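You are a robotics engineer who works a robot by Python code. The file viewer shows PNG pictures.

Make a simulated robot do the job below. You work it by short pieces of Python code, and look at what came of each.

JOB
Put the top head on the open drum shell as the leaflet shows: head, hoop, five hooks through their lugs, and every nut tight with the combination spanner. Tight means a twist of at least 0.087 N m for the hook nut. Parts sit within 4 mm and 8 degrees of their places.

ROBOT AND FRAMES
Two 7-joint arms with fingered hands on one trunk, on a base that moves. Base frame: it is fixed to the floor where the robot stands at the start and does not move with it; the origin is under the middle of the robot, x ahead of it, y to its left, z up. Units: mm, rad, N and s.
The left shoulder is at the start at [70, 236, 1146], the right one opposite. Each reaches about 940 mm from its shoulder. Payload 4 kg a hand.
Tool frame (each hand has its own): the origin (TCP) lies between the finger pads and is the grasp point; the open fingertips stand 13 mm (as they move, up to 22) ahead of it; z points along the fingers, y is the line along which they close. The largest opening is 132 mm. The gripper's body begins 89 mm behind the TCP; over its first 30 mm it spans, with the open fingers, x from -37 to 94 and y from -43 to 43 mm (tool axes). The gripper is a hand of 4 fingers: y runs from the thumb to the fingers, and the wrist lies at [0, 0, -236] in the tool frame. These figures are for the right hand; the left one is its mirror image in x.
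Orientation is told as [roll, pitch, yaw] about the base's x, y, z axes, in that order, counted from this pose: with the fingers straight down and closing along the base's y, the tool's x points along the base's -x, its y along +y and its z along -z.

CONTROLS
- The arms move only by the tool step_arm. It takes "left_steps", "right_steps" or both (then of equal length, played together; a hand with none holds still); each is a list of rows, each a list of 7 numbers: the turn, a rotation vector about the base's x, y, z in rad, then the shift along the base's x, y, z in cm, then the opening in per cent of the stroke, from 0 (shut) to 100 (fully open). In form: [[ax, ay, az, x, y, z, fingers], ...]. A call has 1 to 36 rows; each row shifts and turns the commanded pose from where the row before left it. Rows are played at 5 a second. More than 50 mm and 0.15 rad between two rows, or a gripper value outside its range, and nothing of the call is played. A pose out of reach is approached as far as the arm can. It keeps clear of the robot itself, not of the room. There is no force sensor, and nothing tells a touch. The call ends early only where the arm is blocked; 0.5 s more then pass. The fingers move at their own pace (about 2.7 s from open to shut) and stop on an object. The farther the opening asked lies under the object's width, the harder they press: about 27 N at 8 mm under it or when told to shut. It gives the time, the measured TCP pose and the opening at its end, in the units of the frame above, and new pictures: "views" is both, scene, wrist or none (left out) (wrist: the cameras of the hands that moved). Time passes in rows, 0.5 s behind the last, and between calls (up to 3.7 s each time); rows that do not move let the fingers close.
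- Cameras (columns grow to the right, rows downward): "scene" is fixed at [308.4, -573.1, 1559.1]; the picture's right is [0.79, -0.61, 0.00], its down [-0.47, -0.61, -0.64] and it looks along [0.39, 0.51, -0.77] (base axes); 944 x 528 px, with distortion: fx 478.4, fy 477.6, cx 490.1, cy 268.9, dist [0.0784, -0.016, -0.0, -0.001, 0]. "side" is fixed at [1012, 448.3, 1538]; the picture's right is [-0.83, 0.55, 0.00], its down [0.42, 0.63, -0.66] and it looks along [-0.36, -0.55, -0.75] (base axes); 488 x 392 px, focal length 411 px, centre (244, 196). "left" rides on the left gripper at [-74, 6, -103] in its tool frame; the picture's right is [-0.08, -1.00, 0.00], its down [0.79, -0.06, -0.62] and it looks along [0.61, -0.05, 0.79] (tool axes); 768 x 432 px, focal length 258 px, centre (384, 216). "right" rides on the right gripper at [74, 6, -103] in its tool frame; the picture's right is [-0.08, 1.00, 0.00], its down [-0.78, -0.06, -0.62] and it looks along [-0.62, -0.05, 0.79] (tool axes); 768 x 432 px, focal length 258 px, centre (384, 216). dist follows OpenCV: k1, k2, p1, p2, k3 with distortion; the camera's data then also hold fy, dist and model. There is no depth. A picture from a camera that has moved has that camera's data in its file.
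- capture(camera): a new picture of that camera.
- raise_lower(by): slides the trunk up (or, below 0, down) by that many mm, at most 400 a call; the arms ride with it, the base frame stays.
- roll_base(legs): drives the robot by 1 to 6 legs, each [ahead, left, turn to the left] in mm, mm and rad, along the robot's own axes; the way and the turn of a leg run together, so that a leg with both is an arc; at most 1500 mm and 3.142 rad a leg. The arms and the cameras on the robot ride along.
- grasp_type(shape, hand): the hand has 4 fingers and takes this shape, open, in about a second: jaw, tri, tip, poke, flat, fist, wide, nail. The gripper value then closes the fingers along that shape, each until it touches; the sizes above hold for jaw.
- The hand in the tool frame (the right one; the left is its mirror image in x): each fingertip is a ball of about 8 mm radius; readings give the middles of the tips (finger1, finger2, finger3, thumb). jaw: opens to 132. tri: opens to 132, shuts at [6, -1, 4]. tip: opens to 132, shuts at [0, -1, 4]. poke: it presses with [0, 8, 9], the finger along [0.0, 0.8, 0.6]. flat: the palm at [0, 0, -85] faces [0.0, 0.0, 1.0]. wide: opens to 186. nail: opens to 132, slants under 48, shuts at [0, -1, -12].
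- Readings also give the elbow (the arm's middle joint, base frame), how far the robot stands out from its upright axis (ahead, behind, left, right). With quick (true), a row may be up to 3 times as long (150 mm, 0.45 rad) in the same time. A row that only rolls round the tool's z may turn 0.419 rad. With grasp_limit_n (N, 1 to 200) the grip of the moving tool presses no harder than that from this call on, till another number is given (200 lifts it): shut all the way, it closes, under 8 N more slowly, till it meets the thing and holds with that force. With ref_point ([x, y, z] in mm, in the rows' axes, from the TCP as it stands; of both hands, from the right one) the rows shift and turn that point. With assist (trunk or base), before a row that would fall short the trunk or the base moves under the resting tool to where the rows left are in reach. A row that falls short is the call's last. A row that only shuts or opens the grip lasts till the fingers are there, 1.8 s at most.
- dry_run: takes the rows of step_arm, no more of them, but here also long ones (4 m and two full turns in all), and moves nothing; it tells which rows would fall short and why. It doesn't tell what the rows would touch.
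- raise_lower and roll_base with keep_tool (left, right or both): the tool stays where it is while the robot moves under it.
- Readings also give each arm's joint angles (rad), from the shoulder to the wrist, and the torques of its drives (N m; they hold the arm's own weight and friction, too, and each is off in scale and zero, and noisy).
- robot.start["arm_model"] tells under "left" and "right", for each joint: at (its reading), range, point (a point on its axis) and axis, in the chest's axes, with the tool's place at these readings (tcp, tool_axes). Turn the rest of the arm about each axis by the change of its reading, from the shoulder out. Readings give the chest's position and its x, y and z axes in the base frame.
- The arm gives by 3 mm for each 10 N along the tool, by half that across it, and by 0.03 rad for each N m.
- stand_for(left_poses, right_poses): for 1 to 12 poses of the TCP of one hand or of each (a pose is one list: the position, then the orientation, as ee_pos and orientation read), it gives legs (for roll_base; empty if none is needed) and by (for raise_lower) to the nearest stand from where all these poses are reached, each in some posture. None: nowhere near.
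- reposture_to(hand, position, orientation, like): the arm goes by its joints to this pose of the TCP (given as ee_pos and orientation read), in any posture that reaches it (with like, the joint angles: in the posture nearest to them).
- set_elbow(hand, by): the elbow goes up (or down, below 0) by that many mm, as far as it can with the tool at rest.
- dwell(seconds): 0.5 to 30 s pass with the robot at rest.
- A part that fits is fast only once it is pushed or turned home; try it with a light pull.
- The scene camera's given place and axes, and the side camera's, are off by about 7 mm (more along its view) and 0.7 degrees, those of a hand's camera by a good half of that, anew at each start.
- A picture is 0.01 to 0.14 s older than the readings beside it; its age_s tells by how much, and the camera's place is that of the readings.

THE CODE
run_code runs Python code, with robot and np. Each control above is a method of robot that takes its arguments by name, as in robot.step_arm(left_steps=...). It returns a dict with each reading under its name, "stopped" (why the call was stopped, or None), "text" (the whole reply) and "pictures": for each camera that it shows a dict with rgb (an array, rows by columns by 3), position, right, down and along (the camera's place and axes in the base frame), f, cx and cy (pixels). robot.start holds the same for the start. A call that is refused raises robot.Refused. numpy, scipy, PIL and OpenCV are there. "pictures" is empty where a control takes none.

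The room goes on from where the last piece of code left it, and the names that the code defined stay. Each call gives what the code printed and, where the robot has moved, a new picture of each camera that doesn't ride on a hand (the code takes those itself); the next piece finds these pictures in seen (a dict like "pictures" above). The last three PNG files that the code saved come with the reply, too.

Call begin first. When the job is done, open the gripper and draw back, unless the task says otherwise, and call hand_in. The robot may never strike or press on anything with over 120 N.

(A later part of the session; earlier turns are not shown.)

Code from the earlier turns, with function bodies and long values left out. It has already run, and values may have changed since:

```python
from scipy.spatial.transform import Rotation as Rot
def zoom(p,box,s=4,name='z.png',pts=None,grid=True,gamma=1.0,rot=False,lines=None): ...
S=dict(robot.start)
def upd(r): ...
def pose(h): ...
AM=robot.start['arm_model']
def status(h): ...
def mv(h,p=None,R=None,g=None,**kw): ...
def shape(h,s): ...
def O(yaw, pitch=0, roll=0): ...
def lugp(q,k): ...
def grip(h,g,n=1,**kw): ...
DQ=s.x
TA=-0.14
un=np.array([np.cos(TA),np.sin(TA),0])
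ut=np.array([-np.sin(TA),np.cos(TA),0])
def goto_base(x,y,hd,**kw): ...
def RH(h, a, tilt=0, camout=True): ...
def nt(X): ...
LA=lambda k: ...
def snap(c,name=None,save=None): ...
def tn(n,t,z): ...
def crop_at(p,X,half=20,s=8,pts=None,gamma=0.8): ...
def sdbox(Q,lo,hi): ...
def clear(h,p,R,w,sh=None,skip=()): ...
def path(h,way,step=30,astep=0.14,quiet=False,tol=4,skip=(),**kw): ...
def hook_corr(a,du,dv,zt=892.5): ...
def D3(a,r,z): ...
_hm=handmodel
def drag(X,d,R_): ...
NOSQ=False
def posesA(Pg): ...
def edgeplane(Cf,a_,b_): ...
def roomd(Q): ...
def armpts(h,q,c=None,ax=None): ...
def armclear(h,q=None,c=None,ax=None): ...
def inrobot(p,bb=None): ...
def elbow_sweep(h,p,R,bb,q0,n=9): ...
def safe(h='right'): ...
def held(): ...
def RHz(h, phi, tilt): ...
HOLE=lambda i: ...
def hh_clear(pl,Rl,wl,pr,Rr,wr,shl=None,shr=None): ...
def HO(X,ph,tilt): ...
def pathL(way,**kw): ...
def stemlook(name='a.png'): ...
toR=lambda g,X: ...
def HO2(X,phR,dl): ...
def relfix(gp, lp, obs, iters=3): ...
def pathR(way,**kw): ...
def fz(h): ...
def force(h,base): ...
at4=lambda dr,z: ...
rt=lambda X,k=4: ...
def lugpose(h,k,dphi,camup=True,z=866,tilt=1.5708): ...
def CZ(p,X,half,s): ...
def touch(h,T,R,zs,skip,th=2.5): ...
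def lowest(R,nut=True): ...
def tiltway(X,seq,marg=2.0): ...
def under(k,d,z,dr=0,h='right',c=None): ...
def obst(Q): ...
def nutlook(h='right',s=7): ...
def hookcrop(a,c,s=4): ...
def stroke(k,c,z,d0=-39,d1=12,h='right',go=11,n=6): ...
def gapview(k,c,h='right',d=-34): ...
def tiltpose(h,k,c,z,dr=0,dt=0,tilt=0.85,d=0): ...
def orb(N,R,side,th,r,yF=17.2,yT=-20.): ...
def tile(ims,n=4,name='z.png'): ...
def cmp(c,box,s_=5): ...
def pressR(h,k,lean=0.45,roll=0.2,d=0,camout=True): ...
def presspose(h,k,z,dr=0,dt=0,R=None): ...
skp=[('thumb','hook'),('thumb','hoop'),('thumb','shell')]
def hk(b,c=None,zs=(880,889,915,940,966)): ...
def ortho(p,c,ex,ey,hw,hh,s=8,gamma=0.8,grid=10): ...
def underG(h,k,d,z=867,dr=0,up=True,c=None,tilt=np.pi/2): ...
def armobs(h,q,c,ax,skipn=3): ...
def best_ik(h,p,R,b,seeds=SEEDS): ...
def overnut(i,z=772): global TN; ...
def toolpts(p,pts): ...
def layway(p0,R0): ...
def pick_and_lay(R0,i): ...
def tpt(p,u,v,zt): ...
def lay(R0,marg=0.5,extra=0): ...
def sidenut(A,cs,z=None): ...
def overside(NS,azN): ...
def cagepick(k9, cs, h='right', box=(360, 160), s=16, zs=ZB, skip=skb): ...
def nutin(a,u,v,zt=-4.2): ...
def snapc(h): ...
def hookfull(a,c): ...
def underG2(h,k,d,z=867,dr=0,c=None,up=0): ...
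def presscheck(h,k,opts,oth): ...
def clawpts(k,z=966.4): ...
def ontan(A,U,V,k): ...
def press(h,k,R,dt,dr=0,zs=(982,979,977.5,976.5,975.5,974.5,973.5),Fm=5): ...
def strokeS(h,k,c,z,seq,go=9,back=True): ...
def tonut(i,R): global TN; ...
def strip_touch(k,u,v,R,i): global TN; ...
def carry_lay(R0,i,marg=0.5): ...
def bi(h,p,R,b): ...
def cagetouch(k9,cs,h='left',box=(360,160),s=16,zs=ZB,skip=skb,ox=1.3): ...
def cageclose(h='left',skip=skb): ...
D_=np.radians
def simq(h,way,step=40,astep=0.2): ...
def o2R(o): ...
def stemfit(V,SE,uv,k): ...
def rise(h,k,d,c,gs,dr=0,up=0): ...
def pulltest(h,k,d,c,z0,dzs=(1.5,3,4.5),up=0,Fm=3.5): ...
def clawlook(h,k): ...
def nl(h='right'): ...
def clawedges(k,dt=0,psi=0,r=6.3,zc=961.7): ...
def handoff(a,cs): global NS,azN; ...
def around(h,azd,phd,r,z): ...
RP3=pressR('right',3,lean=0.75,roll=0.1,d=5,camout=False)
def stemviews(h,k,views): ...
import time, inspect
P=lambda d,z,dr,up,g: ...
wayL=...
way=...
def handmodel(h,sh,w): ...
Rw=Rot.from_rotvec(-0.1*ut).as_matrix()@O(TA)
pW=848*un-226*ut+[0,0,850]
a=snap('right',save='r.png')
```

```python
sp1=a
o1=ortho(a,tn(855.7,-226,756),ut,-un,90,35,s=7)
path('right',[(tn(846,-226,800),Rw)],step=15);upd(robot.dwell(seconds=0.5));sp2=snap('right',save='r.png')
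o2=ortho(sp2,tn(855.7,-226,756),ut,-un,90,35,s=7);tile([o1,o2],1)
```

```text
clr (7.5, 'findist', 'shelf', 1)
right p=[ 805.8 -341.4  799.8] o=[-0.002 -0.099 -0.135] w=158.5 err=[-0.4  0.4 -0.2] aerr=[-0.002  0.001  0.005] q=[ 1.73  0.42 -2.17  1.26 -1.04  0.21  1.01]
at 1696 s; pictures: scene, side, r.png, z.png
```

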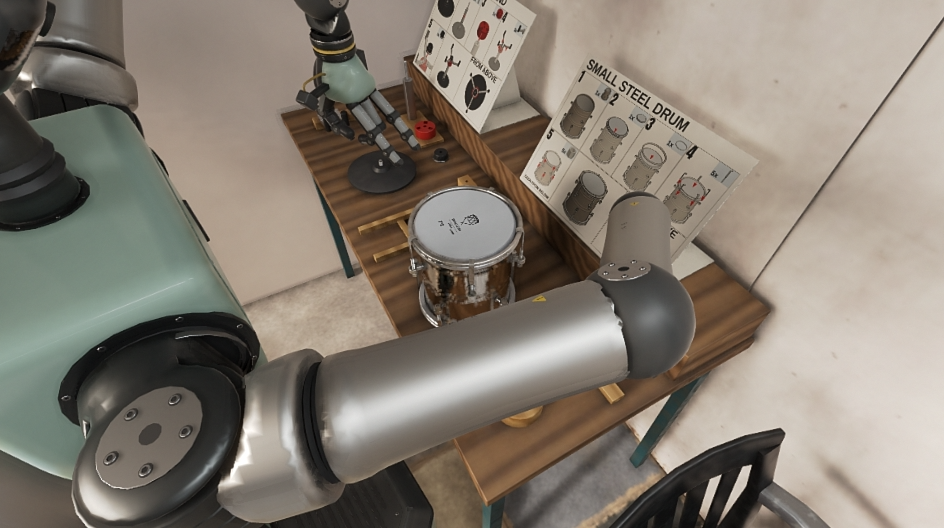

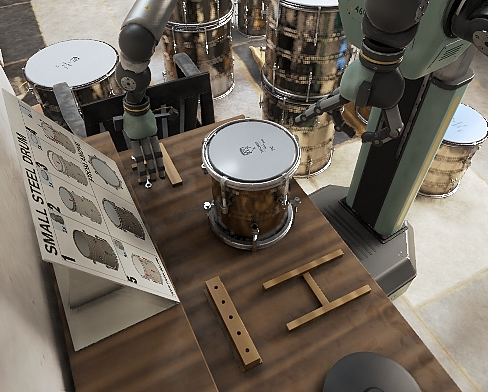

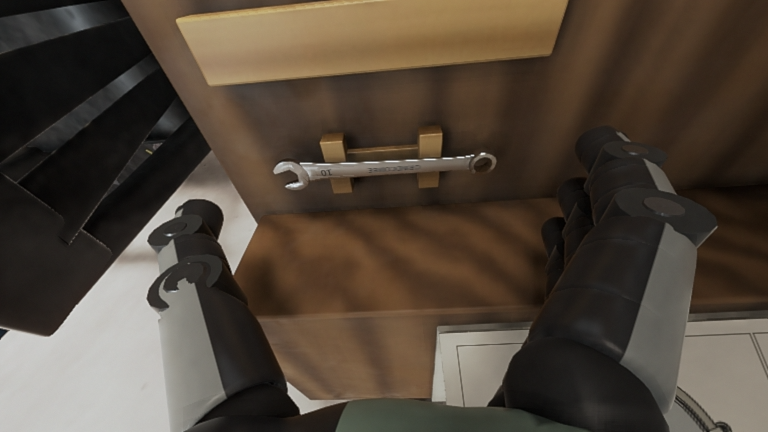

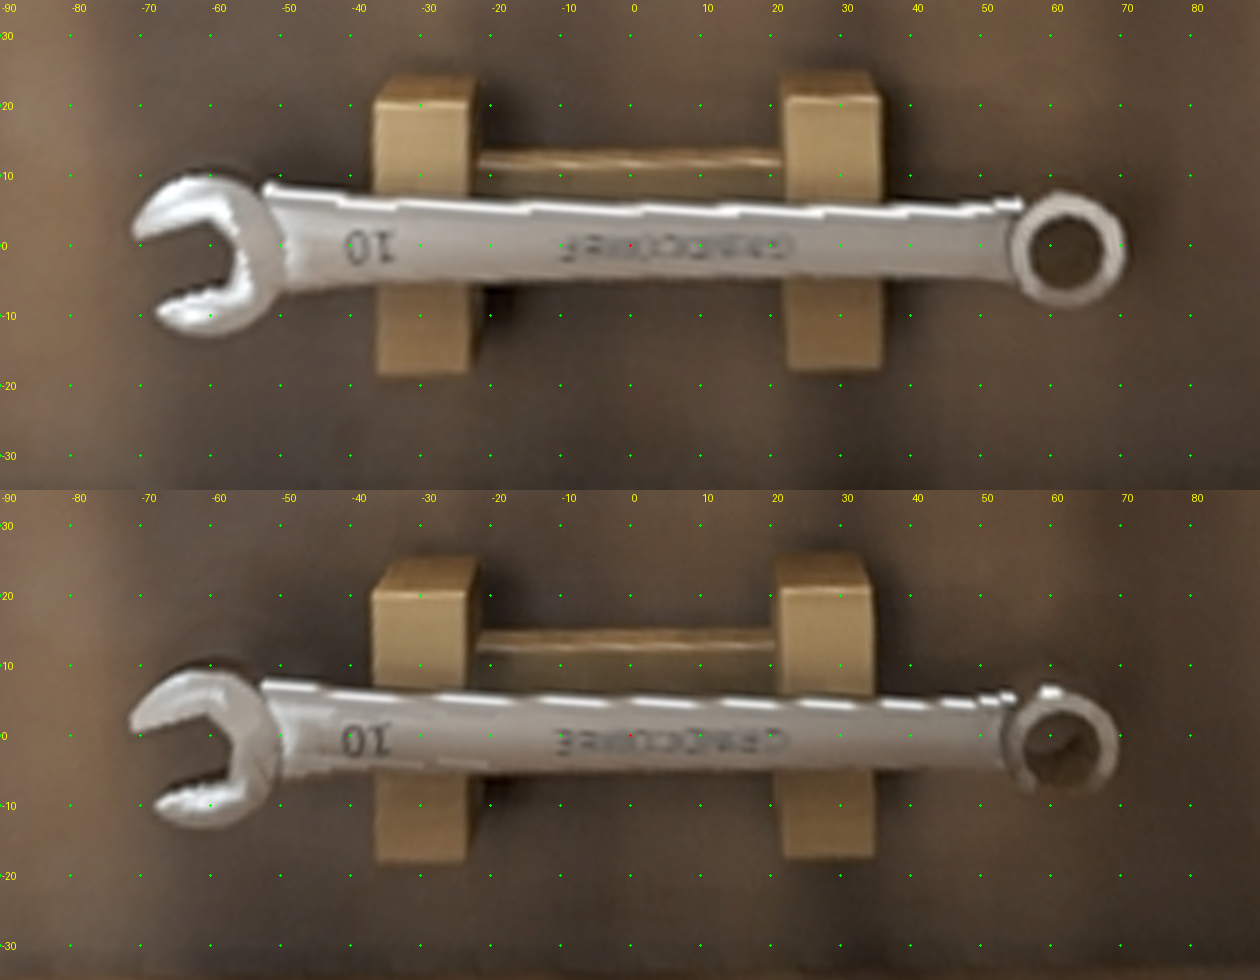

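```python
yawW=TA+D_(6.8);RW=O(yawW)@Rot.from_euler('y',-0.06).as_matrix()
if RW[:,2]@un<0:RW=O(yawW)@Rot.from_euler('y',0.06).as_matrix()
print(RW[:,2]@un)
TH_W=tn(861.8,-303.3,754.3)   # thumb ball target
pWg=TH_W-RW@np.array([0,-76.3,2.9]);print(nt(pWg),[np.round(nt(pWg+RW@np.array(x)),1) for x in([23,74,4.5],[0,74,4.5],[-23,74,4.5])])
for dz in (40,20,10,0):print(dz,clear('right',pWg+[0,0,dz],RW,146,skip=[('','sprest')]))
grip('right',80,3)
path('right',[(pWg+[0,0,18],RW)],step=8,astep=0.05,skip=[('','sprest')],tol=2);upd(robot.dwell(seconds=0.5));a=snap('right',save='r.png')
ortho(a,tn(855.7,-226,756),ut,-un,100,45,s=6).save('z.png');print(nt(a['tp']),S['right_fingertips'])
```

```text
0.059542190161965394
[ 852.593 -227.557  757.195] [array([ 821.3, -156.8,  751.3]), array([ 844.1, -154. ,  752.7]), array([ 866.9, -151.3,  754.1])]
40 (10.3, 'fin', 'shelf')
20 (9.7, 'fin', 'shelf')
10 (9.1, 'fin', 'shelf')
0 (3.2, 'thumbtip', 'table')
clr (8.5, 'findist', 'shelf', 0)
right p=[ 812.3 -342.8  774.5] o=[-0.001 -0.058 -0.019] w=150.5 err=[-0.2  1.5 -0.7] aerr=[-0.001  0.002  0.002] q=[ 1.68  0.36 -2.22  1.13 -1.01  0.3   0.85]
[ 852.231 -225.404  775.51 ] [[23.3, 82.8, 0.2], [0.5, 82.1, -0.4], [-22.2, 82.9, 0.3], [-0.1, -84.9, -2.6]]
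at 1699 s; pictures: scene, side, r.png, z.png
```

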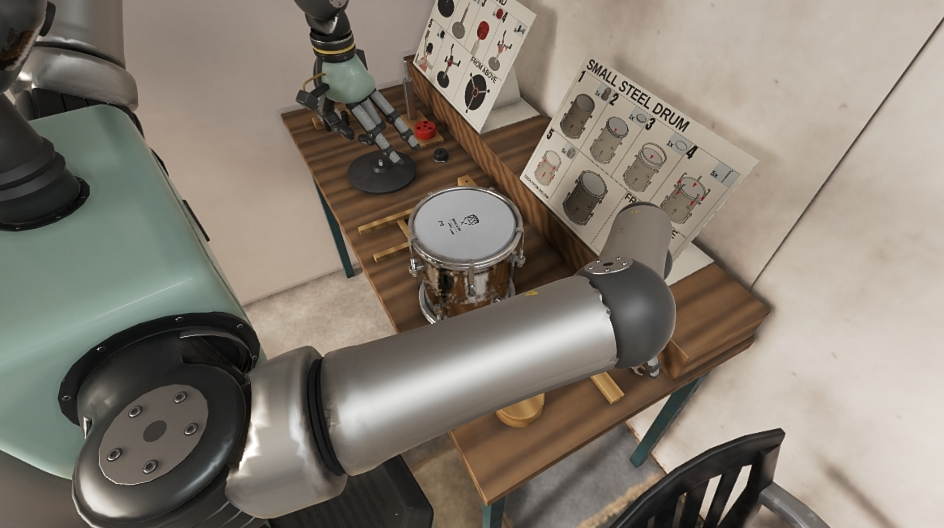

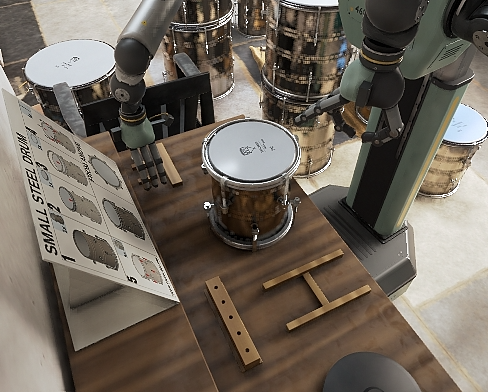

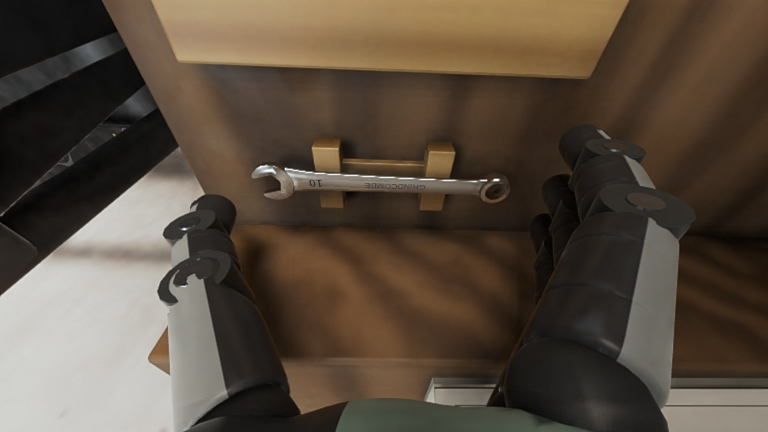

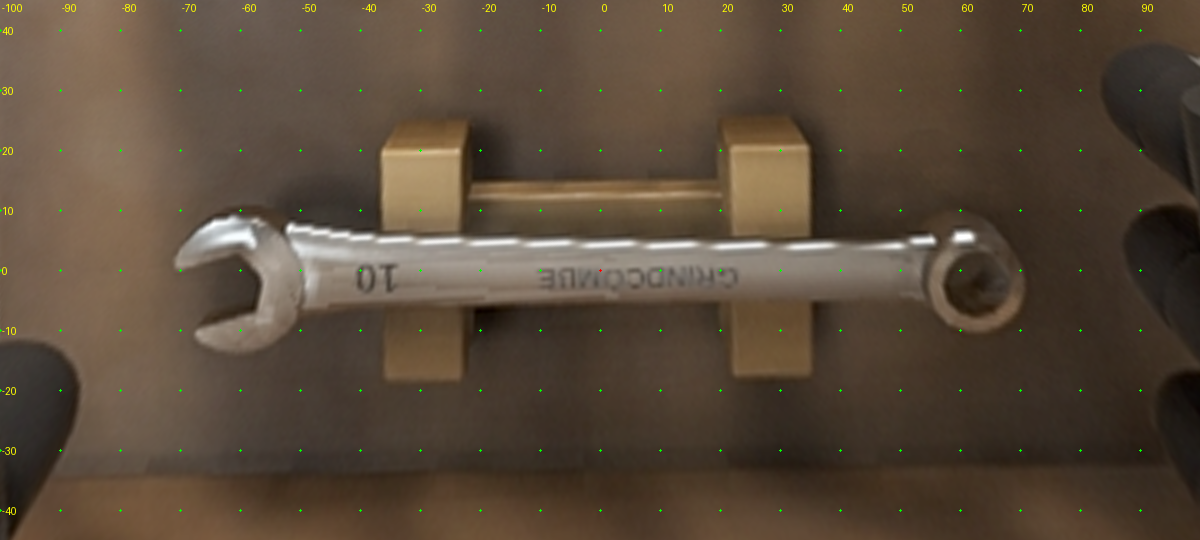

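```python
skr=[('','sprest')]
pWg2=pWg-1.2*ut+[0,0,0.6]
path('right',[(pWg2+[0,0,6],RW),(pWg2,RW)],step=4,skip=skr,tol=2);upd(robot.dwell(seconds=0.5));a=snap('right');print(nt(a['tp']))
i1=zoom(a,(180,110,640,280),2.5,None,gamma=0.7)
grip('right',75,3,grasp_limit_n=8);a=snap('right');print(S['right_grip_width'],S['right_fingertips'])
i2=zoom(a,(180,110,640,280),2.5,None,gamma=0.7);tile([i1,i2],1)
```

```text
clr (3.8, 'thumbtip', 'table', 4)
right p=[ 811.6 -343.7  757.3] o=[-0.001 -0.058 -0.019] w=150.5 err=[-0.7  1.8 -0.5] aerr=[-0.001  0.002  0.002] q=[ 1.65  0.35 -2.22  1.1  -0.99  0.28  0.85]
[ 851.352 -226.854  758.075]
136.5 [[22.8, 77.7, 2.6], [0.0, 76.7, 2.8], [-23.6, 78.4, 2.8], [-0.9, -79.2, 2.5]]
at 1702 s; pictures: scene, side, z.png
```

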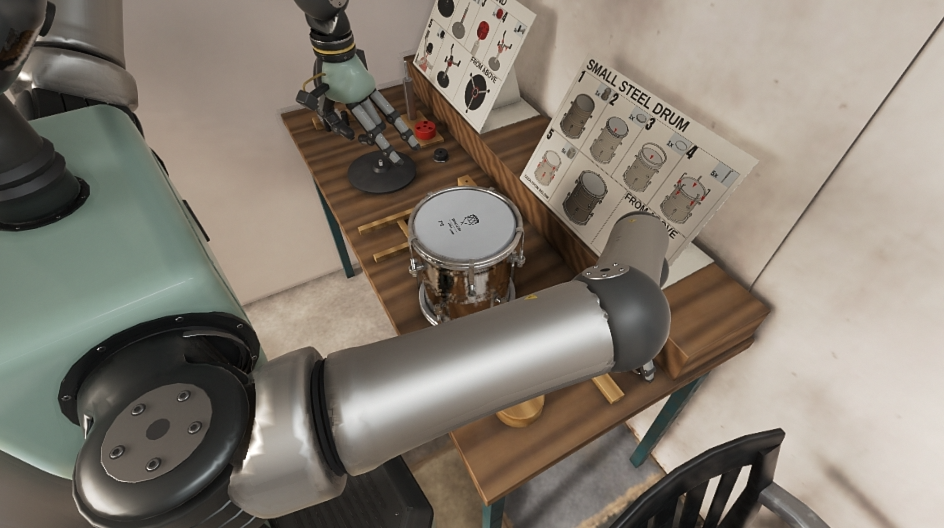

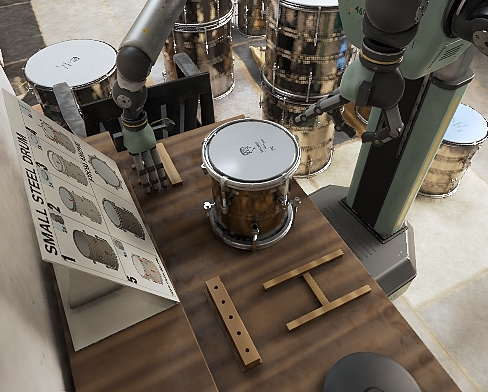

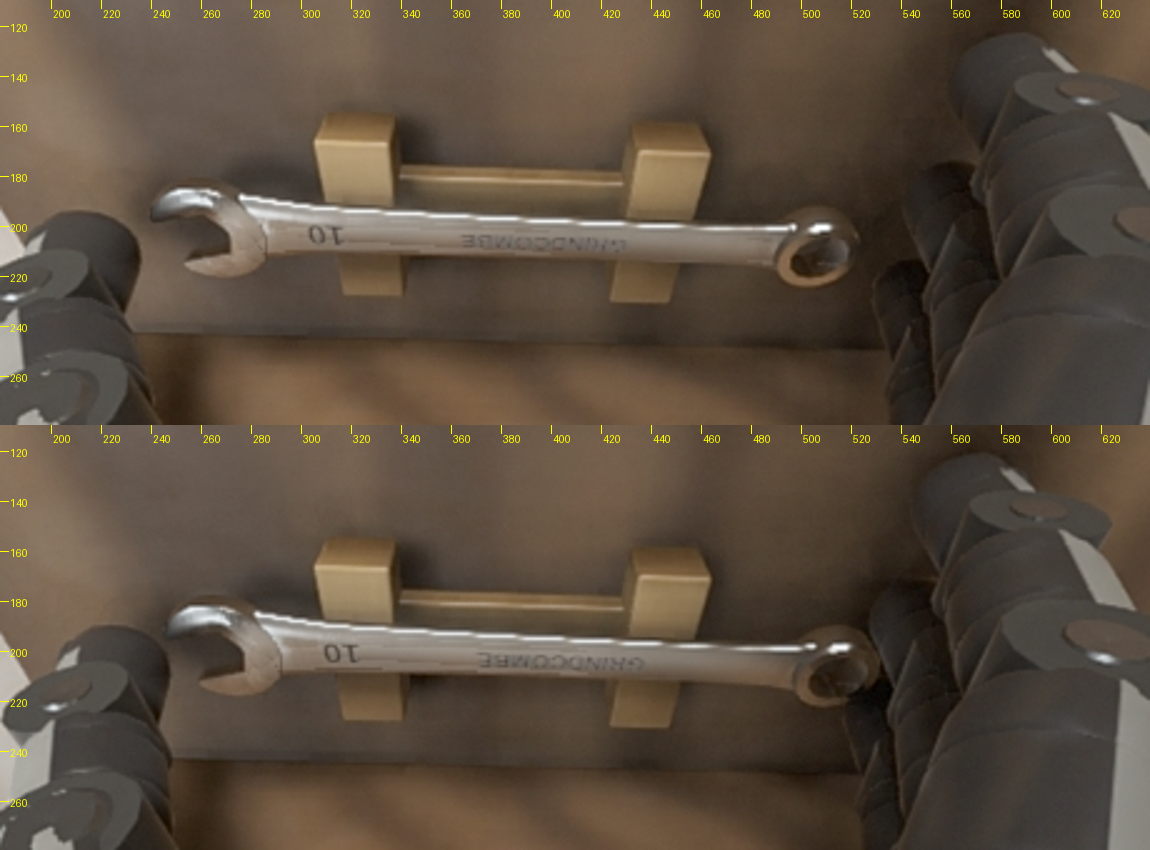

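```python
grip('right',71,3,grasp_limit_n=8);a=snap('right');print(S['right_grip_width'],S['right_fingertips'])
i1=zoom(a,(180,110,640,280),2.5,None,gamma=0.7)
grip('right',66,4,grasp_limit_n=8);a=snap('right');print(S['right_grip_width'],S['right_fingertips'])
i2=zoom(a,(180,110,640,280),2.5,None,gamma=0.7);tile([i1,i2],1)
```

```text
130.5 [[22.8, 68.8, 6.2], [-0.1, 74.0, 4.0], [-23.3, 73.2, 4.9], [0.1, -73.8, 4.0]]
130.1 [[22.5, 65.5, 6.8], [0.0, 72.7, 5.4], [-23.5, 72.9, 4.6], [0.4, -71.7, 5.6]]
at 1705 s; pictures: scene, side, z.png
```

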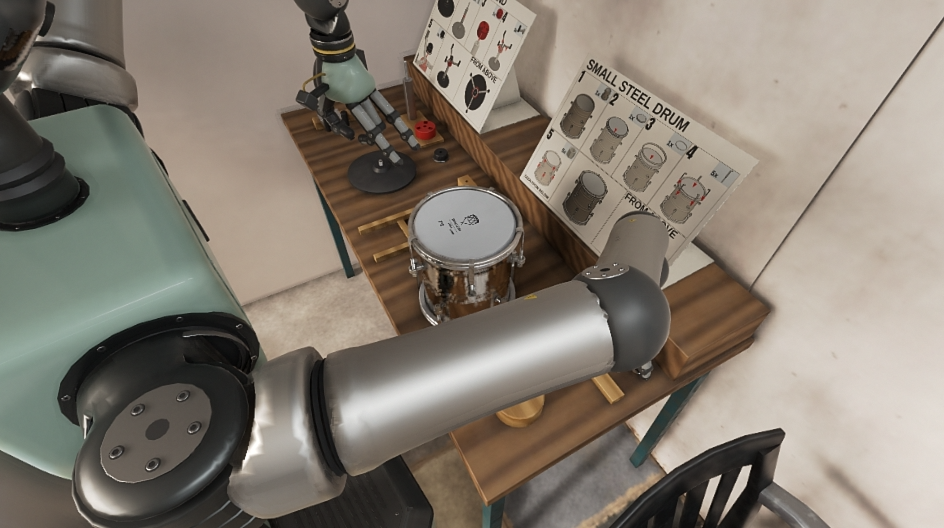

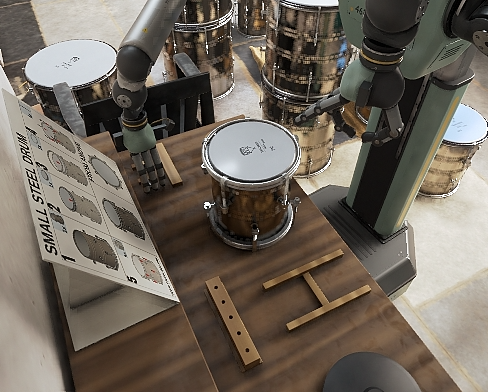

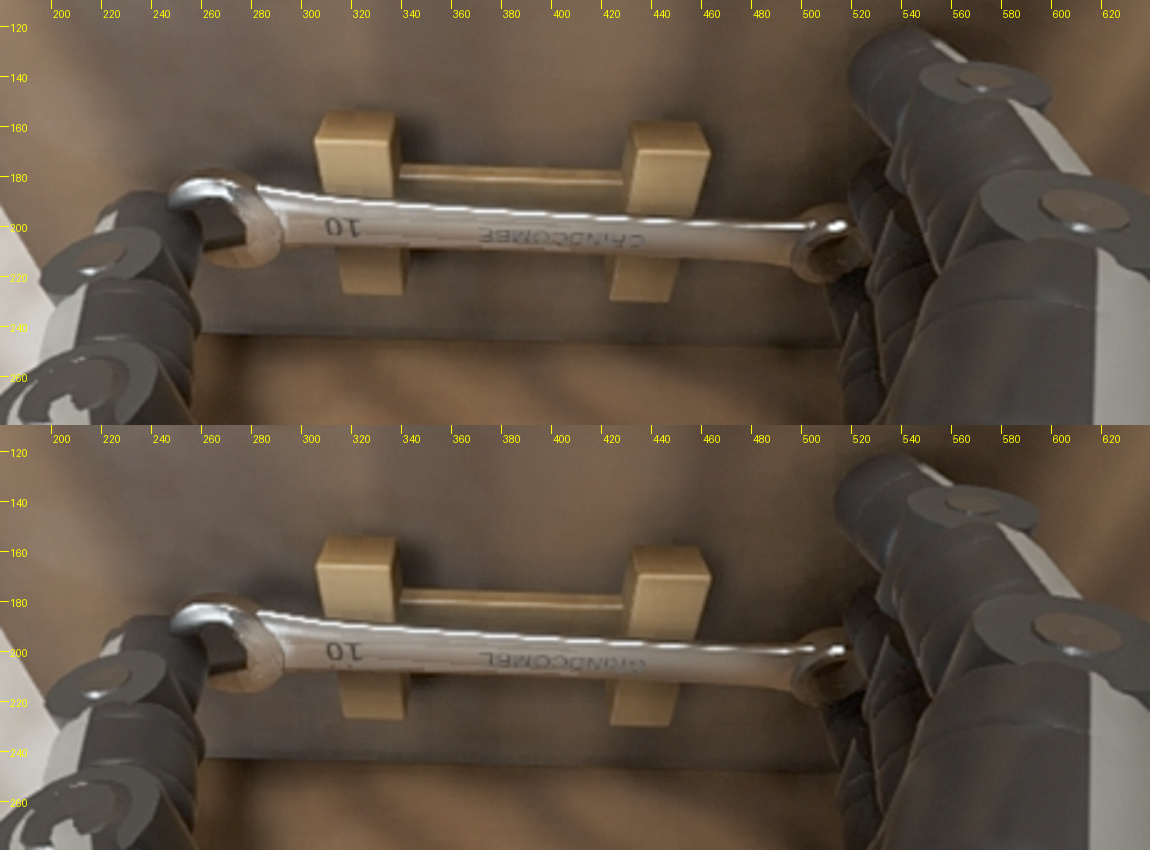

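```python
ims=[]
for dz in (4,15):
    path('right',[(pWg2+[0,0,dz],RW)],step=3,skip=skr,tol=2,quiet=True);a=snap('right');print(S['right_grip_width'],S['right_fingertips'])
    ims.append(zoom(a,(180,110,640,280),2.5,None,gamma=0.7))
tile(ims,1)
```

```text
130.0 [[22.5, 65.5, 6.8], [0.0, 72.7, 5.4], [-23.5, 72.9, 4.6], [0.4, -71.7, 5.6]]
130.0 [[22.5, 65.5, 6.8], [0.0, 72.7, 5.4], [-23.5, 72.9, 4.6], [0.4, -71.7, 5.6]]
at 1707 s; pictures: scene, side, z.png
```

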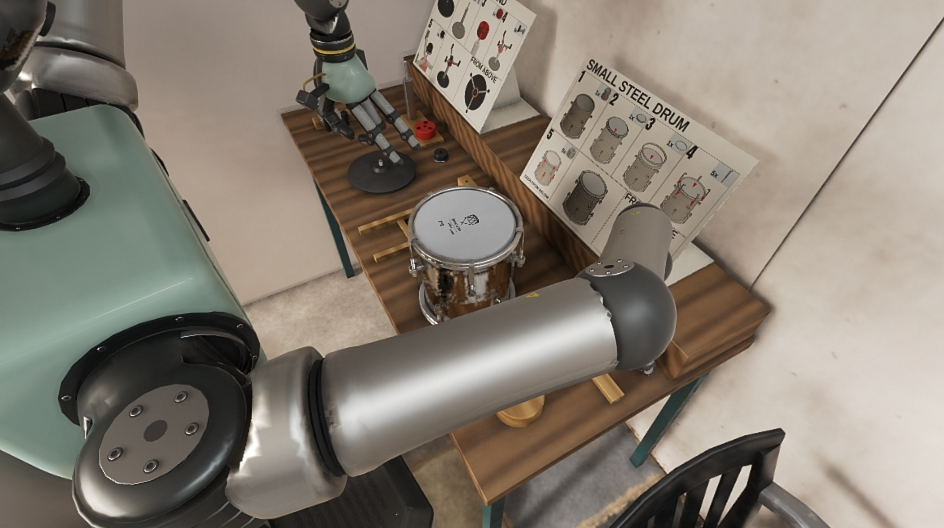

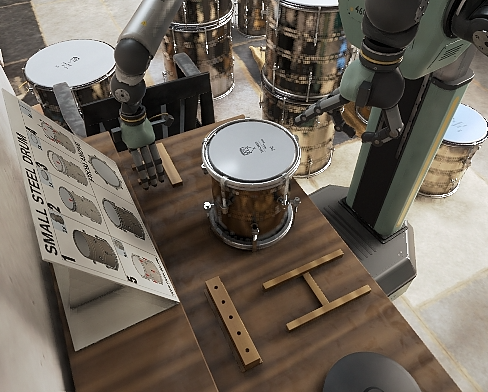

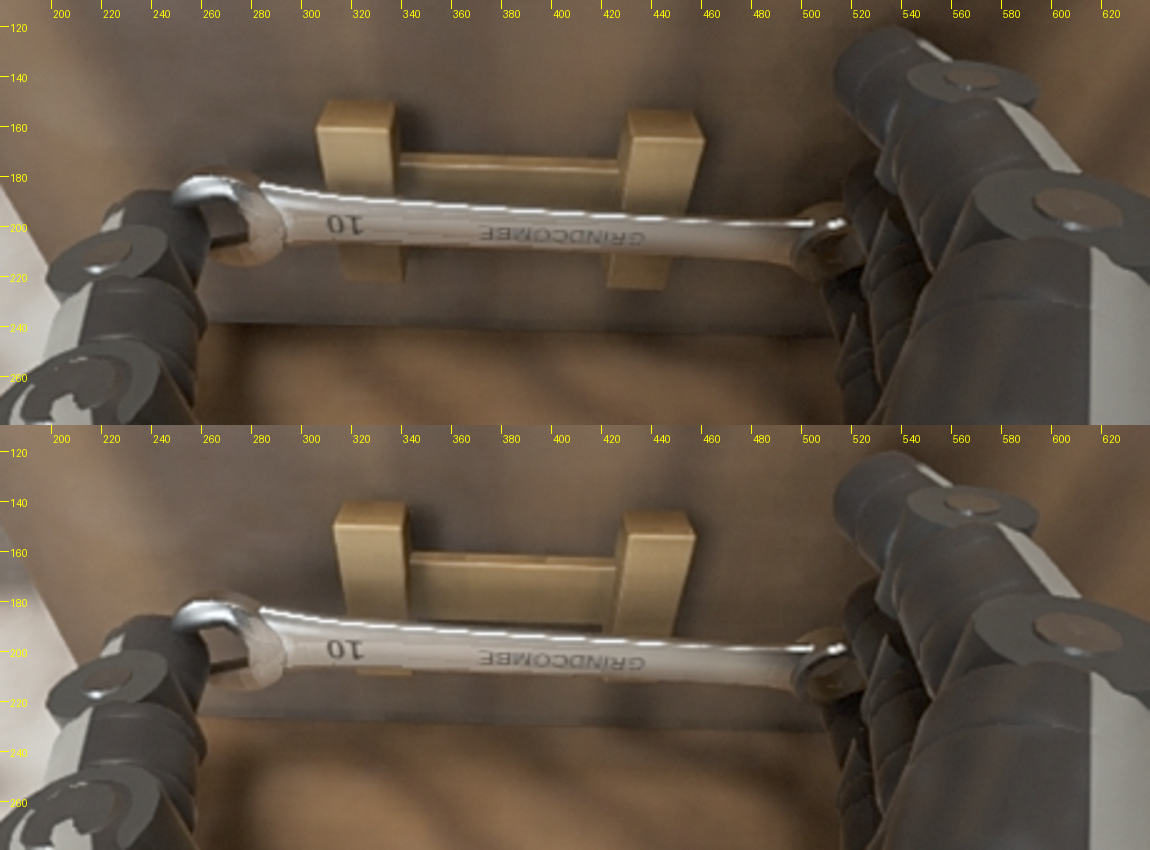

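```python
SPW=snap('right')
path('right',[(pWg2+[0,0,40]-5*un,RW),(pWg2+[0,0,110]-40*un,RW)],step=10,skip=skr,tol=2)
print(AM['right']['range'],AM['left']['range'],S['chest position'] if 'chest position' in S else [k for k in S if 'chest' in k])
X=tn(570,271,765)
for b in [(150,-117,0,1200),(150,30,0,1200),(150,150,0,1200),(150,250,0,1200)]:
    print(b)
    for h,y in (('right',-1),('right',179),('right',82),('right',-98),('left',82),('left',262)):
        print('  ',h,y,bi(h,X,O(D_(y)),b))
```

```text
clr (9.9, 'fin', 'shelf', 0)
right p=[ 771.3 -338.8  868.5] o=[-0.001 -0.058 -0.019] w=129.6 err=[-1.4  1.1  0.7] aerr=[-0.001  0.002  0.002] q=[ 1.86  0.5  -2.11  1.44 -1.17  0.25  0.94]
[[-1.15192, 2.96706], [-0.40143, 2.56563], [-2.56563, 2.56563], [0.03491, 2.51327], [-1.46608, 1.46608], [-2.00713, 2.00713], [-3.00197, 3.00197]] [[-1.15192, 2.96706], [-0.40143, 2.56563], [-2.56563, 2.56563], [0.03491, 2.51327], [-1.46608, 1.46608], [-2.00713, 2.00713], [-3.00197, 3.00197]] [155.0, -115.2, 1191.9]
(150, -117, 0, 1200)
   right -1 None
   right 179 None
   right 82 None
   right -98 None
   left 82 (0.38, 5, (78, 'hrest'), [1.7, 1.0, -2.2, 1.9, -1.1, -0.1, -0.8])
   left 262 (0.37, 5, (78, 'hrest'), [1.7, 1.0, -2.2, 1.9, -1.1, -0.1, 2.4])
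(150, 30, 0, 1200)
   right -1 (0.09, 2, (78, 'hrest'), [1.5, -0.3, -1.9, 1.2, -1.2, 0.1, 1.5])
   right 179 (0.09, 2, (78, 'hrest'), [1.5, -0.3, -1.9, 1.2, -1.2, 0.1, -1.6])
   right 82 (0.09, 2, (78, 'hrest'), [1.5, -0.3, -1.9, 1.2, -1.2, 0.1, 0.1])
   right -98 (0.06, 2, (60, 'hoop'), [0.4, -0.3, -0.8, 1.4, 0.2, -1.9, 0.8])
   left 82 (0.39, 3, (78, 'hrest'), [1.7, 0.5, -2.2, 1.9, -1.0, -0.1, -0.4])
   left 262 (0.28, 7, (78, 'hrest'), [1.6, 0.6, -2.0, 1.9, -1.2, -0.1, 2.7])
(150, 150, 0, 1200)
   right -1 (0.39, 2, (78, 'hrest'), [1.7, -0.0, -2.1, 1.6, -1.0, 0.1, 1.6])
   right 179 (0.38, 5, (78, 'hrest'), [1.6, 0.0, -2.0, 1.6, -1.1, 0.0, -1.5])
   right 82 (0.39, 2, (78, 'hrest'), [1.7, -0.0, -2.1, 1.6, -1.0, 0.1, 0.2])
   right -98 (0.19, 7, (78, 'hrest'), [1.8, -0.1, -2.3, 1.7, -0.8, 0.2, -2.8])
   left 82 (0.4, 3, (78, 'hrest'), [1.7, 0.2, -2.2, 1.8, -1.0, 0.0, -0.1])
   left 262 (0.1, 7, (78, 'hrest'), [1.5, 0.3, -1.9, 1.8, -1.2, -0.1, 2.9])
(150, 250, 0, 1200)
   right -1 (0.42, 3, (78, 'hrest'), [1.7, 0.2, -2.2, 1.8, -1.0, -0.0, 1.6])
   right 179 (0.41, 5, (78, 'hrest'), [1.7, 0.3, -2.1, 1.8, -1.1, -0.0, -1.6])
   right 82 (0.43, 3, (78, 'hrest'), [1.7, 0.2, -2.1, 1.8, -1.0, -0.0, 0.1])
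   right -98 (0.09, 7, (78, 'hrest'), [1.9, 0.1, -2.4, 1.9, -0.7, 0.1, -2.9])
   left 82 (0.35, 5, (78, 'hrest'), [1.6, -0.0, -2.0, 1.6, -1.1, 0.0, -0.1])
   left 262 (0.07, 7, (78, 'hrest'), [1.5, 0.0, -1.8, 1.5, -1.3, -0.1, 2.9])
at 1709 s; pictures: scene, side
```

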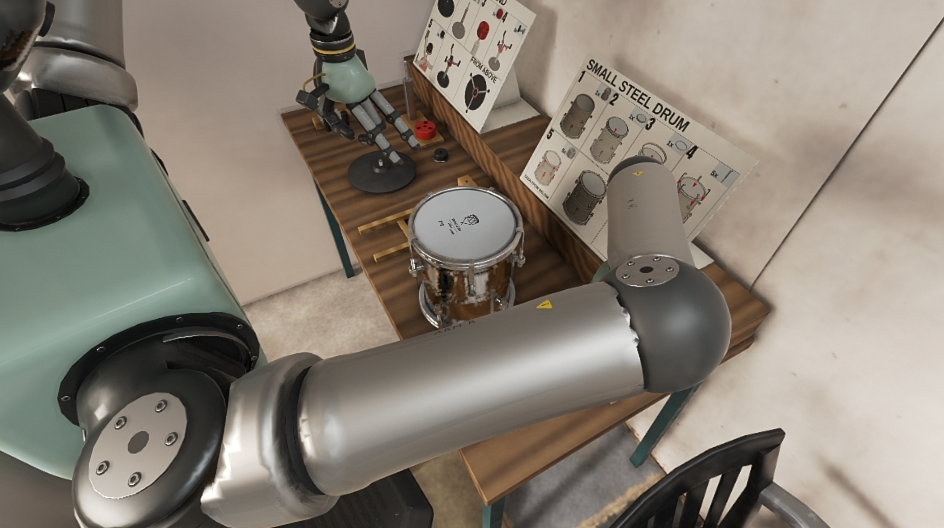

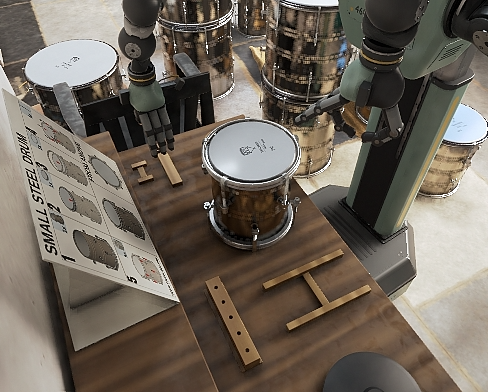

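```python
wl=[(np.array([520,300,1070.]),O(D_(170)))];print(simq('left',wl));pathL(wl,step=35)
wr=[(np.array([680,-330,1010.]),O(D_(20)))];print(simq('right',wr));pathR(wr,step=20,astep=0.1)
a=snap('right');i1=zoom(a,(180,110,640,280),2.5,None,gamma=0.7)
goto_base(150,150,0.0)
a=snap('right');i2=zoom(a,(180,110,640,280),2.5,None,gamma=0.7);tile([i1,i2],1);print(S['right_grip_width'])
```

```text
((-0.3, 5, 4), (212, 'hook4', 24), array([ 2.89,  1.24, -2.44,  2.14, -1.76,  0.5 ,  0.5 ]))
hand-hand (367.1, 'sparetip', 'wrist')
MSG ['left hand out of reach, approached as far as the arm can: row 5 (row 5: joint 1, 3, 5 at its end (1 is at the shoulder); short by 30.0 mm and 0.087 rad)']
STOPPED None
left p=[ 532.5  239.8 1071.4] o=[ 0.003  0.001 -3.12 ] w=9.7 err=[-26.6 127.5   1.5] aerr=[ 0.006 -0.004 -0.422] q=[ 2.94  1.03 -2.56  2.23 -1.46  0.61  0.94]
Traceback (most recent call last):
  File "code346", line 1, in <module>
    wl=[(np.array([520,300,1070.]),O(D_(170)))];print(simq('left',wl));pathL(wl,step=35)
                                                                       ~~~~~^^^^^^^^^^^^
  File "code143", line 7, in pathL
    return path('left',way,**kw)
  File "code63", line 69, in path
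    return play({h:rows},{h:e},quiet,**kw)
  File "code12", line 11, in play
    raise Stop()
Stop
at 1711 s; pictures: scene, side
```

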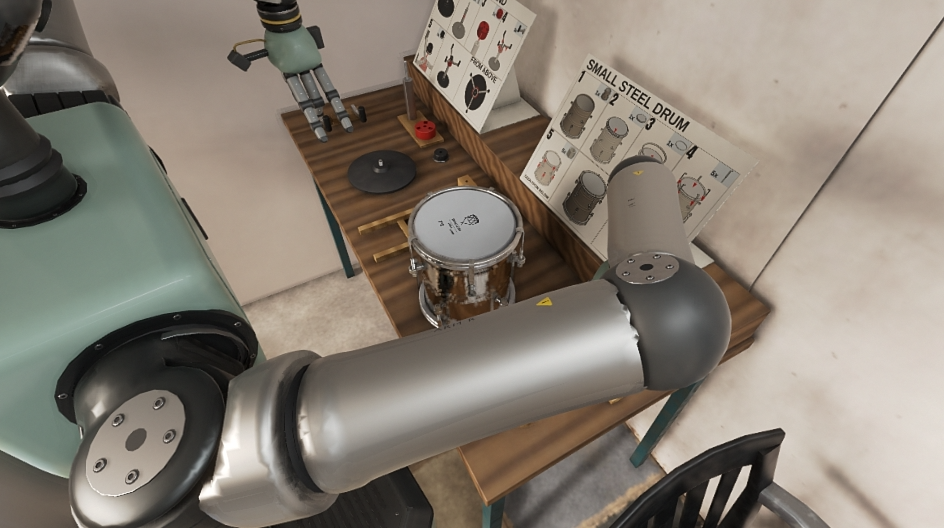

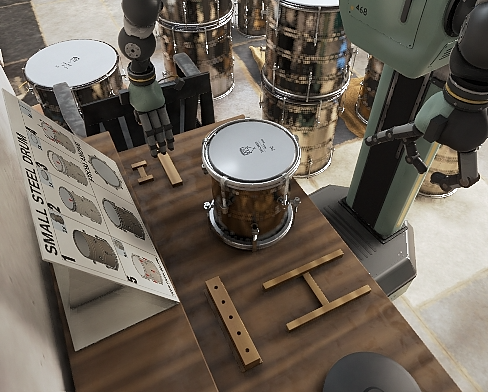

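```python
wl=[(np.array([575,235,1010.]),O(D_(180)))];print(simq('left',wl));pathL(wl,step=25)
wr=[(np.array([680,-330,1010.]),O(D_(20)))];print(simq('right',wr));pathR(wr,step=20,astep=0.1)
a=snap('right');i1=zoom(a,(180,110,640,280),2.5,None,gamma=0.7)
goto_base(150,150,0.0)
a=snap('right');i2=zoom(a,(180,110,640,280),2.5,None,gamma=0.7);tile([i1,i2],1);print(S['right_grip_width'])
```

```text
((0.01, 5, 0), (208, 'hook4', 24), array([ 2.59,  1.03, -2.42,  2.13, -1.4 ,  0.43,  0.93]))
hand-hand (419.2, 'sparetip', 'fin')
left p=[ 573.9  235.7 1008.5] o=[ 0.003 -0.002 -3.134] w=9.7 err=[-1.1  0.7 -1.5] aerr=[-0.003  0.002  0.008] q=[ 2.65  1.02 -2.49  2.16 -1.36  0.44  0.95]
((0.27, 5, 4), (138, 'leaflet', 24), array([ 2.3 ,  0.56, -2.25,  1.79, -1.2 ,  0.53,  0.77]))
hand-hand (385.9, 'sparetip', 'fin')
right p=[ 680.1 -328.2 1009.3] o=[0.002 0.    0.35 ] w=129.6 err=[ 0.1  1.8 -0.7] aerr=[0.002 0.001 0.001] q=[ 2.26  0.58 -2.16  1.8  -1.27  0.5   0.76]
base None [147.6, 151.1, -0.002] [[570.2, 500.9, 1007.9], [679.0, -62.5, 1009.7]]
129.1
at 1717 s; pictures: scene, side, z.png
```

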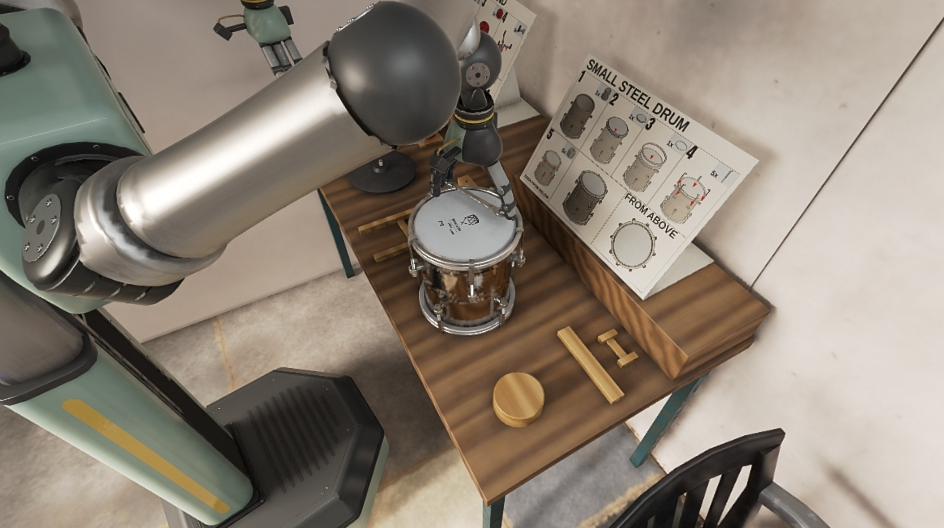

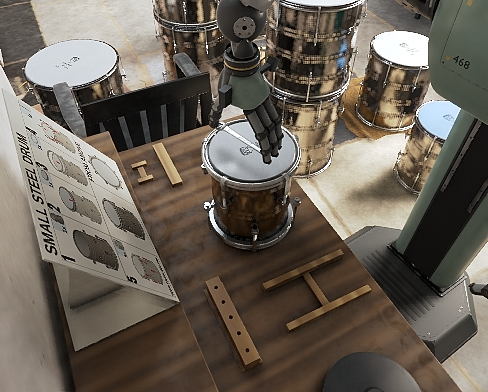

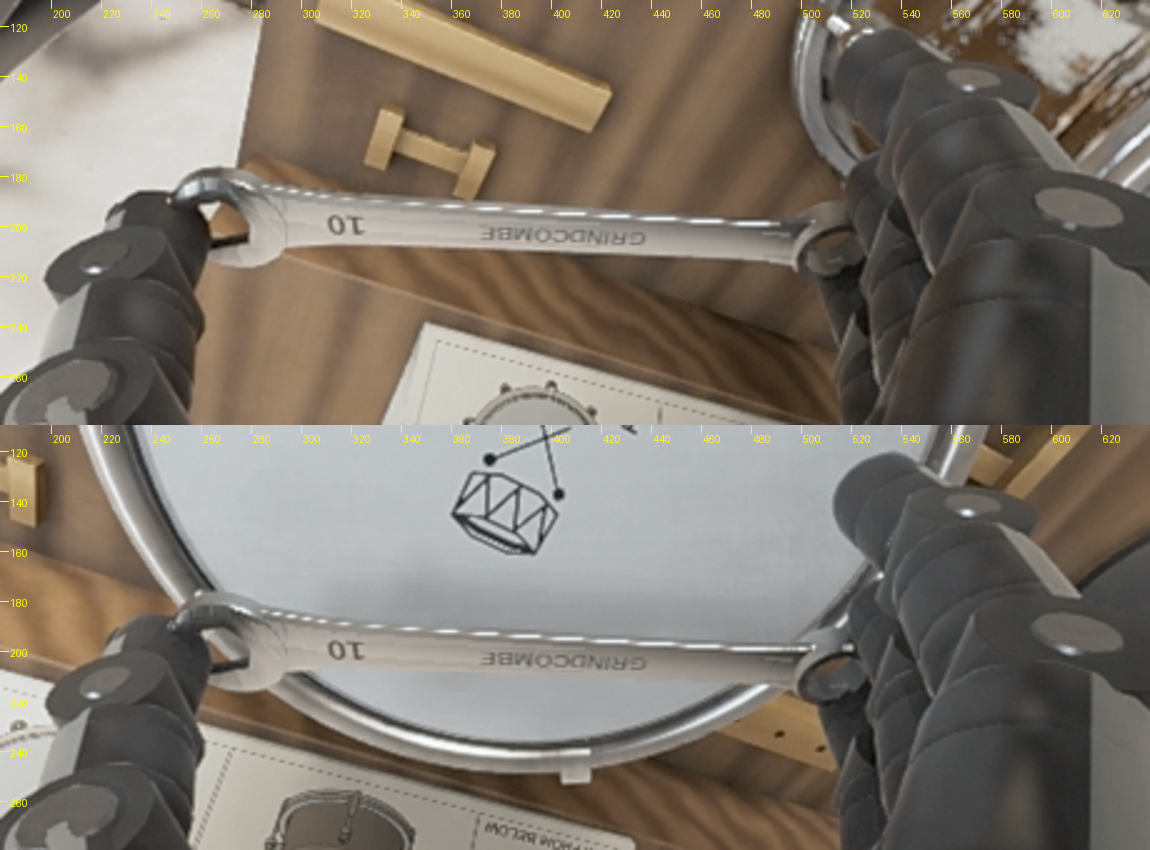

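```python
Rz=lambda a:Rot.from_euler('z',a).as_matrix()
RW2=Rz(np.pi)@RW
wr=[(tn(660,150,1010),O(D_(60))),(tn(665,275,1000),O(D_(110))),(tn(670,275,960),Rz(np.pi-0.3)@RW),(tn(672,272,840),RW2)];print(simq('right',wr));pathR(wr,step=25,astep=0.1)
upd(robot.dwell(seconds=0.5));a=snap('right',save='r.png');hr1=a
ortho(a,tn(660,271,758),-ut,un,90,90,s=5).save('z.png')
```

```text
((0.29, 5, 0), (92, 'hoop', 24), array([ 1.84, -0.08, -2.2 ,  1.28, -1.02,  0.49, -1.73]))
hand-hand (187.9, 'sparetip', 'thumb')
right p=[703.1 172.8 839.9] o=[-0.001 -0.058  3.116] w=129.0 err=[-0.3 -2.8 -0.1] aerr=[ 0.001 -0.002 -0.004] q=[ 1.9  -0.08 -2.26  1.34 -0.94  0.52 -1.66]
at 1724 s; pictures: scene, side, r.png, z.png
```

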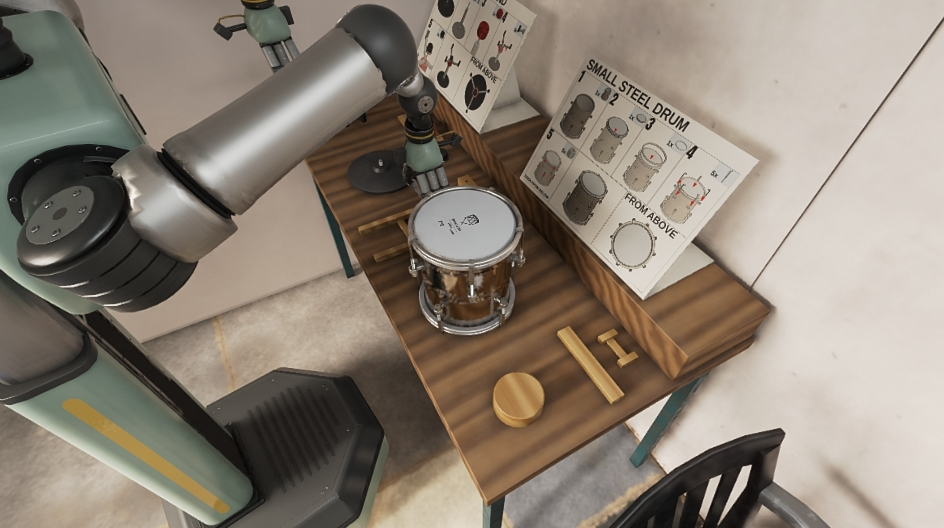

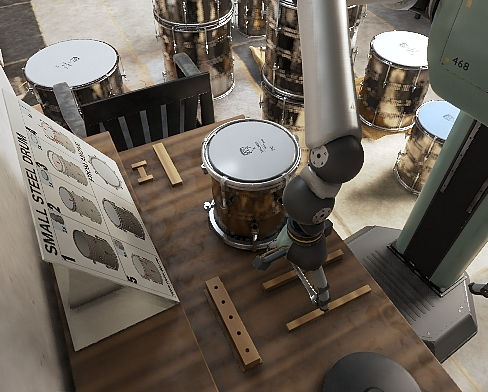

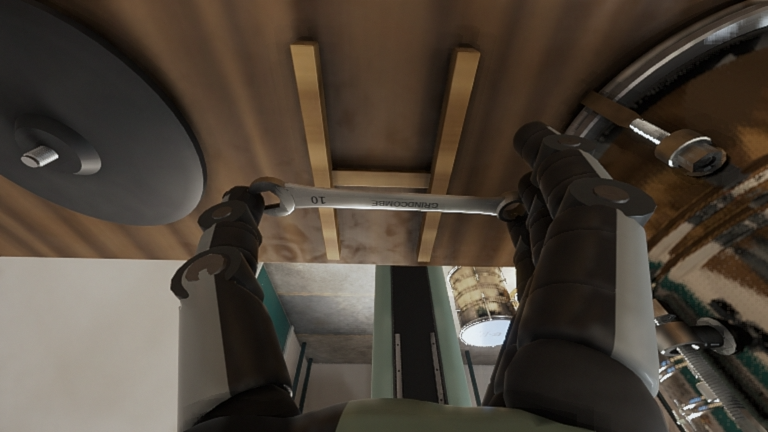

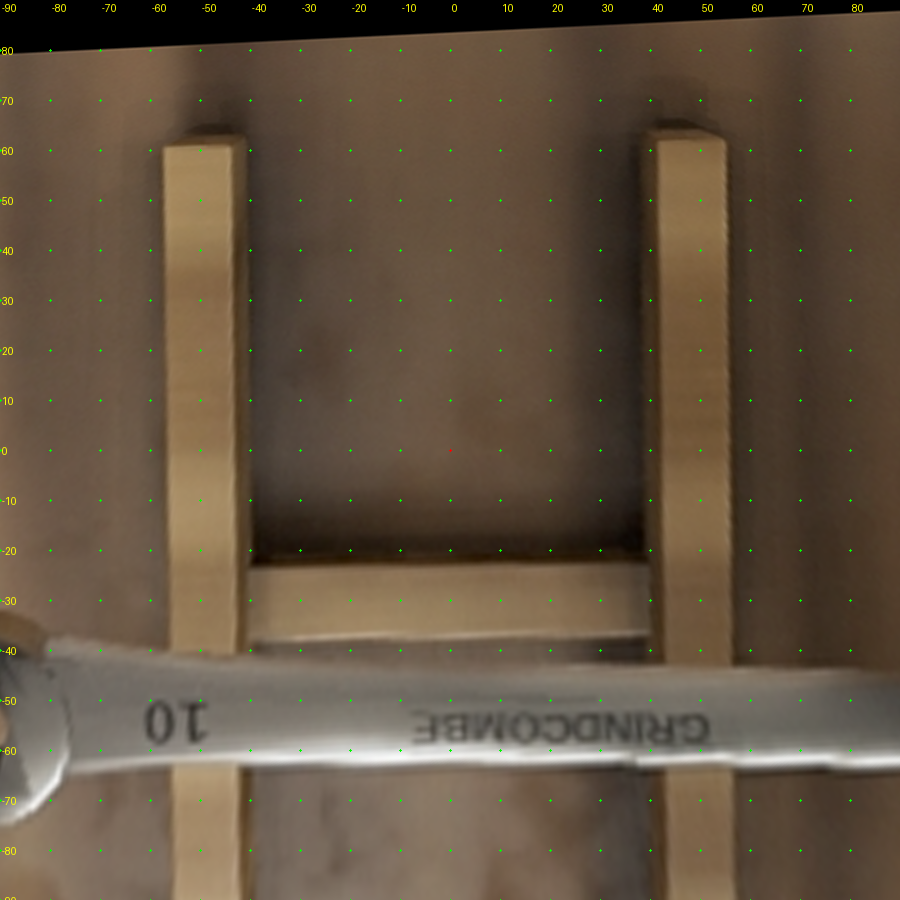

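```python
def spanpose(h,k,d,L,z=872,c=None,off=None):
    # hand vertical, handle along tool x, working end away from the camera
    A=LA(k)+np.radians(d);R=RH(h,A,0,camout=True);c=lugp(DQ,k) if c is None else c
    sx=-1 if h=='right' else 1
    o=np.array([sx*L,-1,4.5]) if off is None else np.array(off,float)
    return np.r_[c[:2],z]-R@o,R
for sh in ('jaw','nail'):
  for L in (65,72,80,90):
    print(sh,L,[(d,*clear('right',*spanpose('right',1,d,L),10,sh=sh)) for d in(-75,-60,-45,45,60,75)])
```

```text
jaw 65 [(-75, -13.0, 'fin', 'flange'), (-60, -3.0, 'fin', 'hoop'), (-45, 9.5, 'fin', 'hoop'), (45, 13.3, 'palm', 'hoop'), (60, 4.0, 'palm', 'hoop'), (75, -3.2, 'palm', 'hoop')]
jaw 72 [(-75, -11.6, 'fin', 'flange'), (-60, 2.7, 'fin', 'hoop'), (-45, 16.0, 'fin', 'hoop'), (45, 19.1, 'palm', 'hoop'), (60, 8.6, 'palm', 'hoop'), (75, -1.1, 'palm', 'hoop')]
jaw 80 [(-75, -5.4, 'fin', 'hoop'), (-60, 9.6, 'fin', 'hoop'), (-45, 23.6, 'fin', 'hoop'), (45, 26.0, 'palm', 'hoop'), (60, 14.5, 'palm', 'hoop'), (75, 2.7, 'palm', 'hoop')]
jaw 90 [(-75, 2.0, 'fin', 'hoop'), (-60, 18.4, 'fin', 'hoop'), (-45, 33.1, 'fin', 'hoop'), (45, 35.0, 'palm', 'hoop'), (60, 22.4, 'palm', 'hoop'), (75, 8.6, 'palm', 'hoop')]
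nail 65 [(-75, -28.6, 'sparedist', 'shell'), (-60, -10.7, 'spare', 'flange'), (-45, 5.8, 'spare', 'flange'), (45, 13.3, 'palm', 'hoop'), (60, 4.0, 'palm', 'hoop'), (75, -3.2, 'palm', 'hoop')]
nail 72 [(-75, -21.7, 'sparedist', 'shell'), (-60, -5.0, 'sparetip', 'lug0'), (-45, 12.7, 'spare', 'flange'), (45, 19.1, 'palm', 'hoop'), (60, 8.6, 'palm', 'hoop'), (75, -1.1, 'palm', 'hoop')]
nail 80 [(-75, -13.8, 'sparedist', 'shell'), (-60, -3.5, 'sparetip', 'lug0'), (-45, 20.5, 'spare', 'flange'), (45, 26.0, 'palm', 'hoop'), (60, 14.5, 'palm', 'hoop'), (75, 2.7, 'palm', 'hoop')]
nail 90 [(-75, -7.1, 'sparetip', 'lug0'), (-60, 3.4, 'sparetip', 'lug0'), (-45, 30.3, 'spare', 'flange'), (45, 35.0, 'palm', 'hoop'), (60, 22.4, 'palm', 'hoop'), (75, 8.6, 'palm', 'hoop')]
at 1724 s; pictures: none, as the robot has not moved
```

```python
skh=[('','hrest')]
path('right',[(tn(675,272.5,785),RW2)],step=12,skip=skh);upd(robot.dwell(seconds=0.5));hr2=snap('right',save='r.png');print(nt(hr2['tp']))
ims=[]
for s_ in (hr1,hr2):
    for X in (tn(721,321.5,758),tn(722,222.5,758)):ims.append(crop_at(s_,X,25,8,pts=[X+7*ut,X-7*ut]))
tile(ims,2)
```

```text
right p=[705.5 174.5 784.5] o=[-0.001 -0.062  3.118] w=129.0 err=[-0.9 -1.1 -0.5] aerr=[ 0.001  0.002 -0.002] q=[ 1.72 -0.09 -2.23  1.22 -0.99  0.42 -1.76]
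[674.253 271.332 785.072]
at 1727 s; pictures: scene, side, r.png, z.png
```

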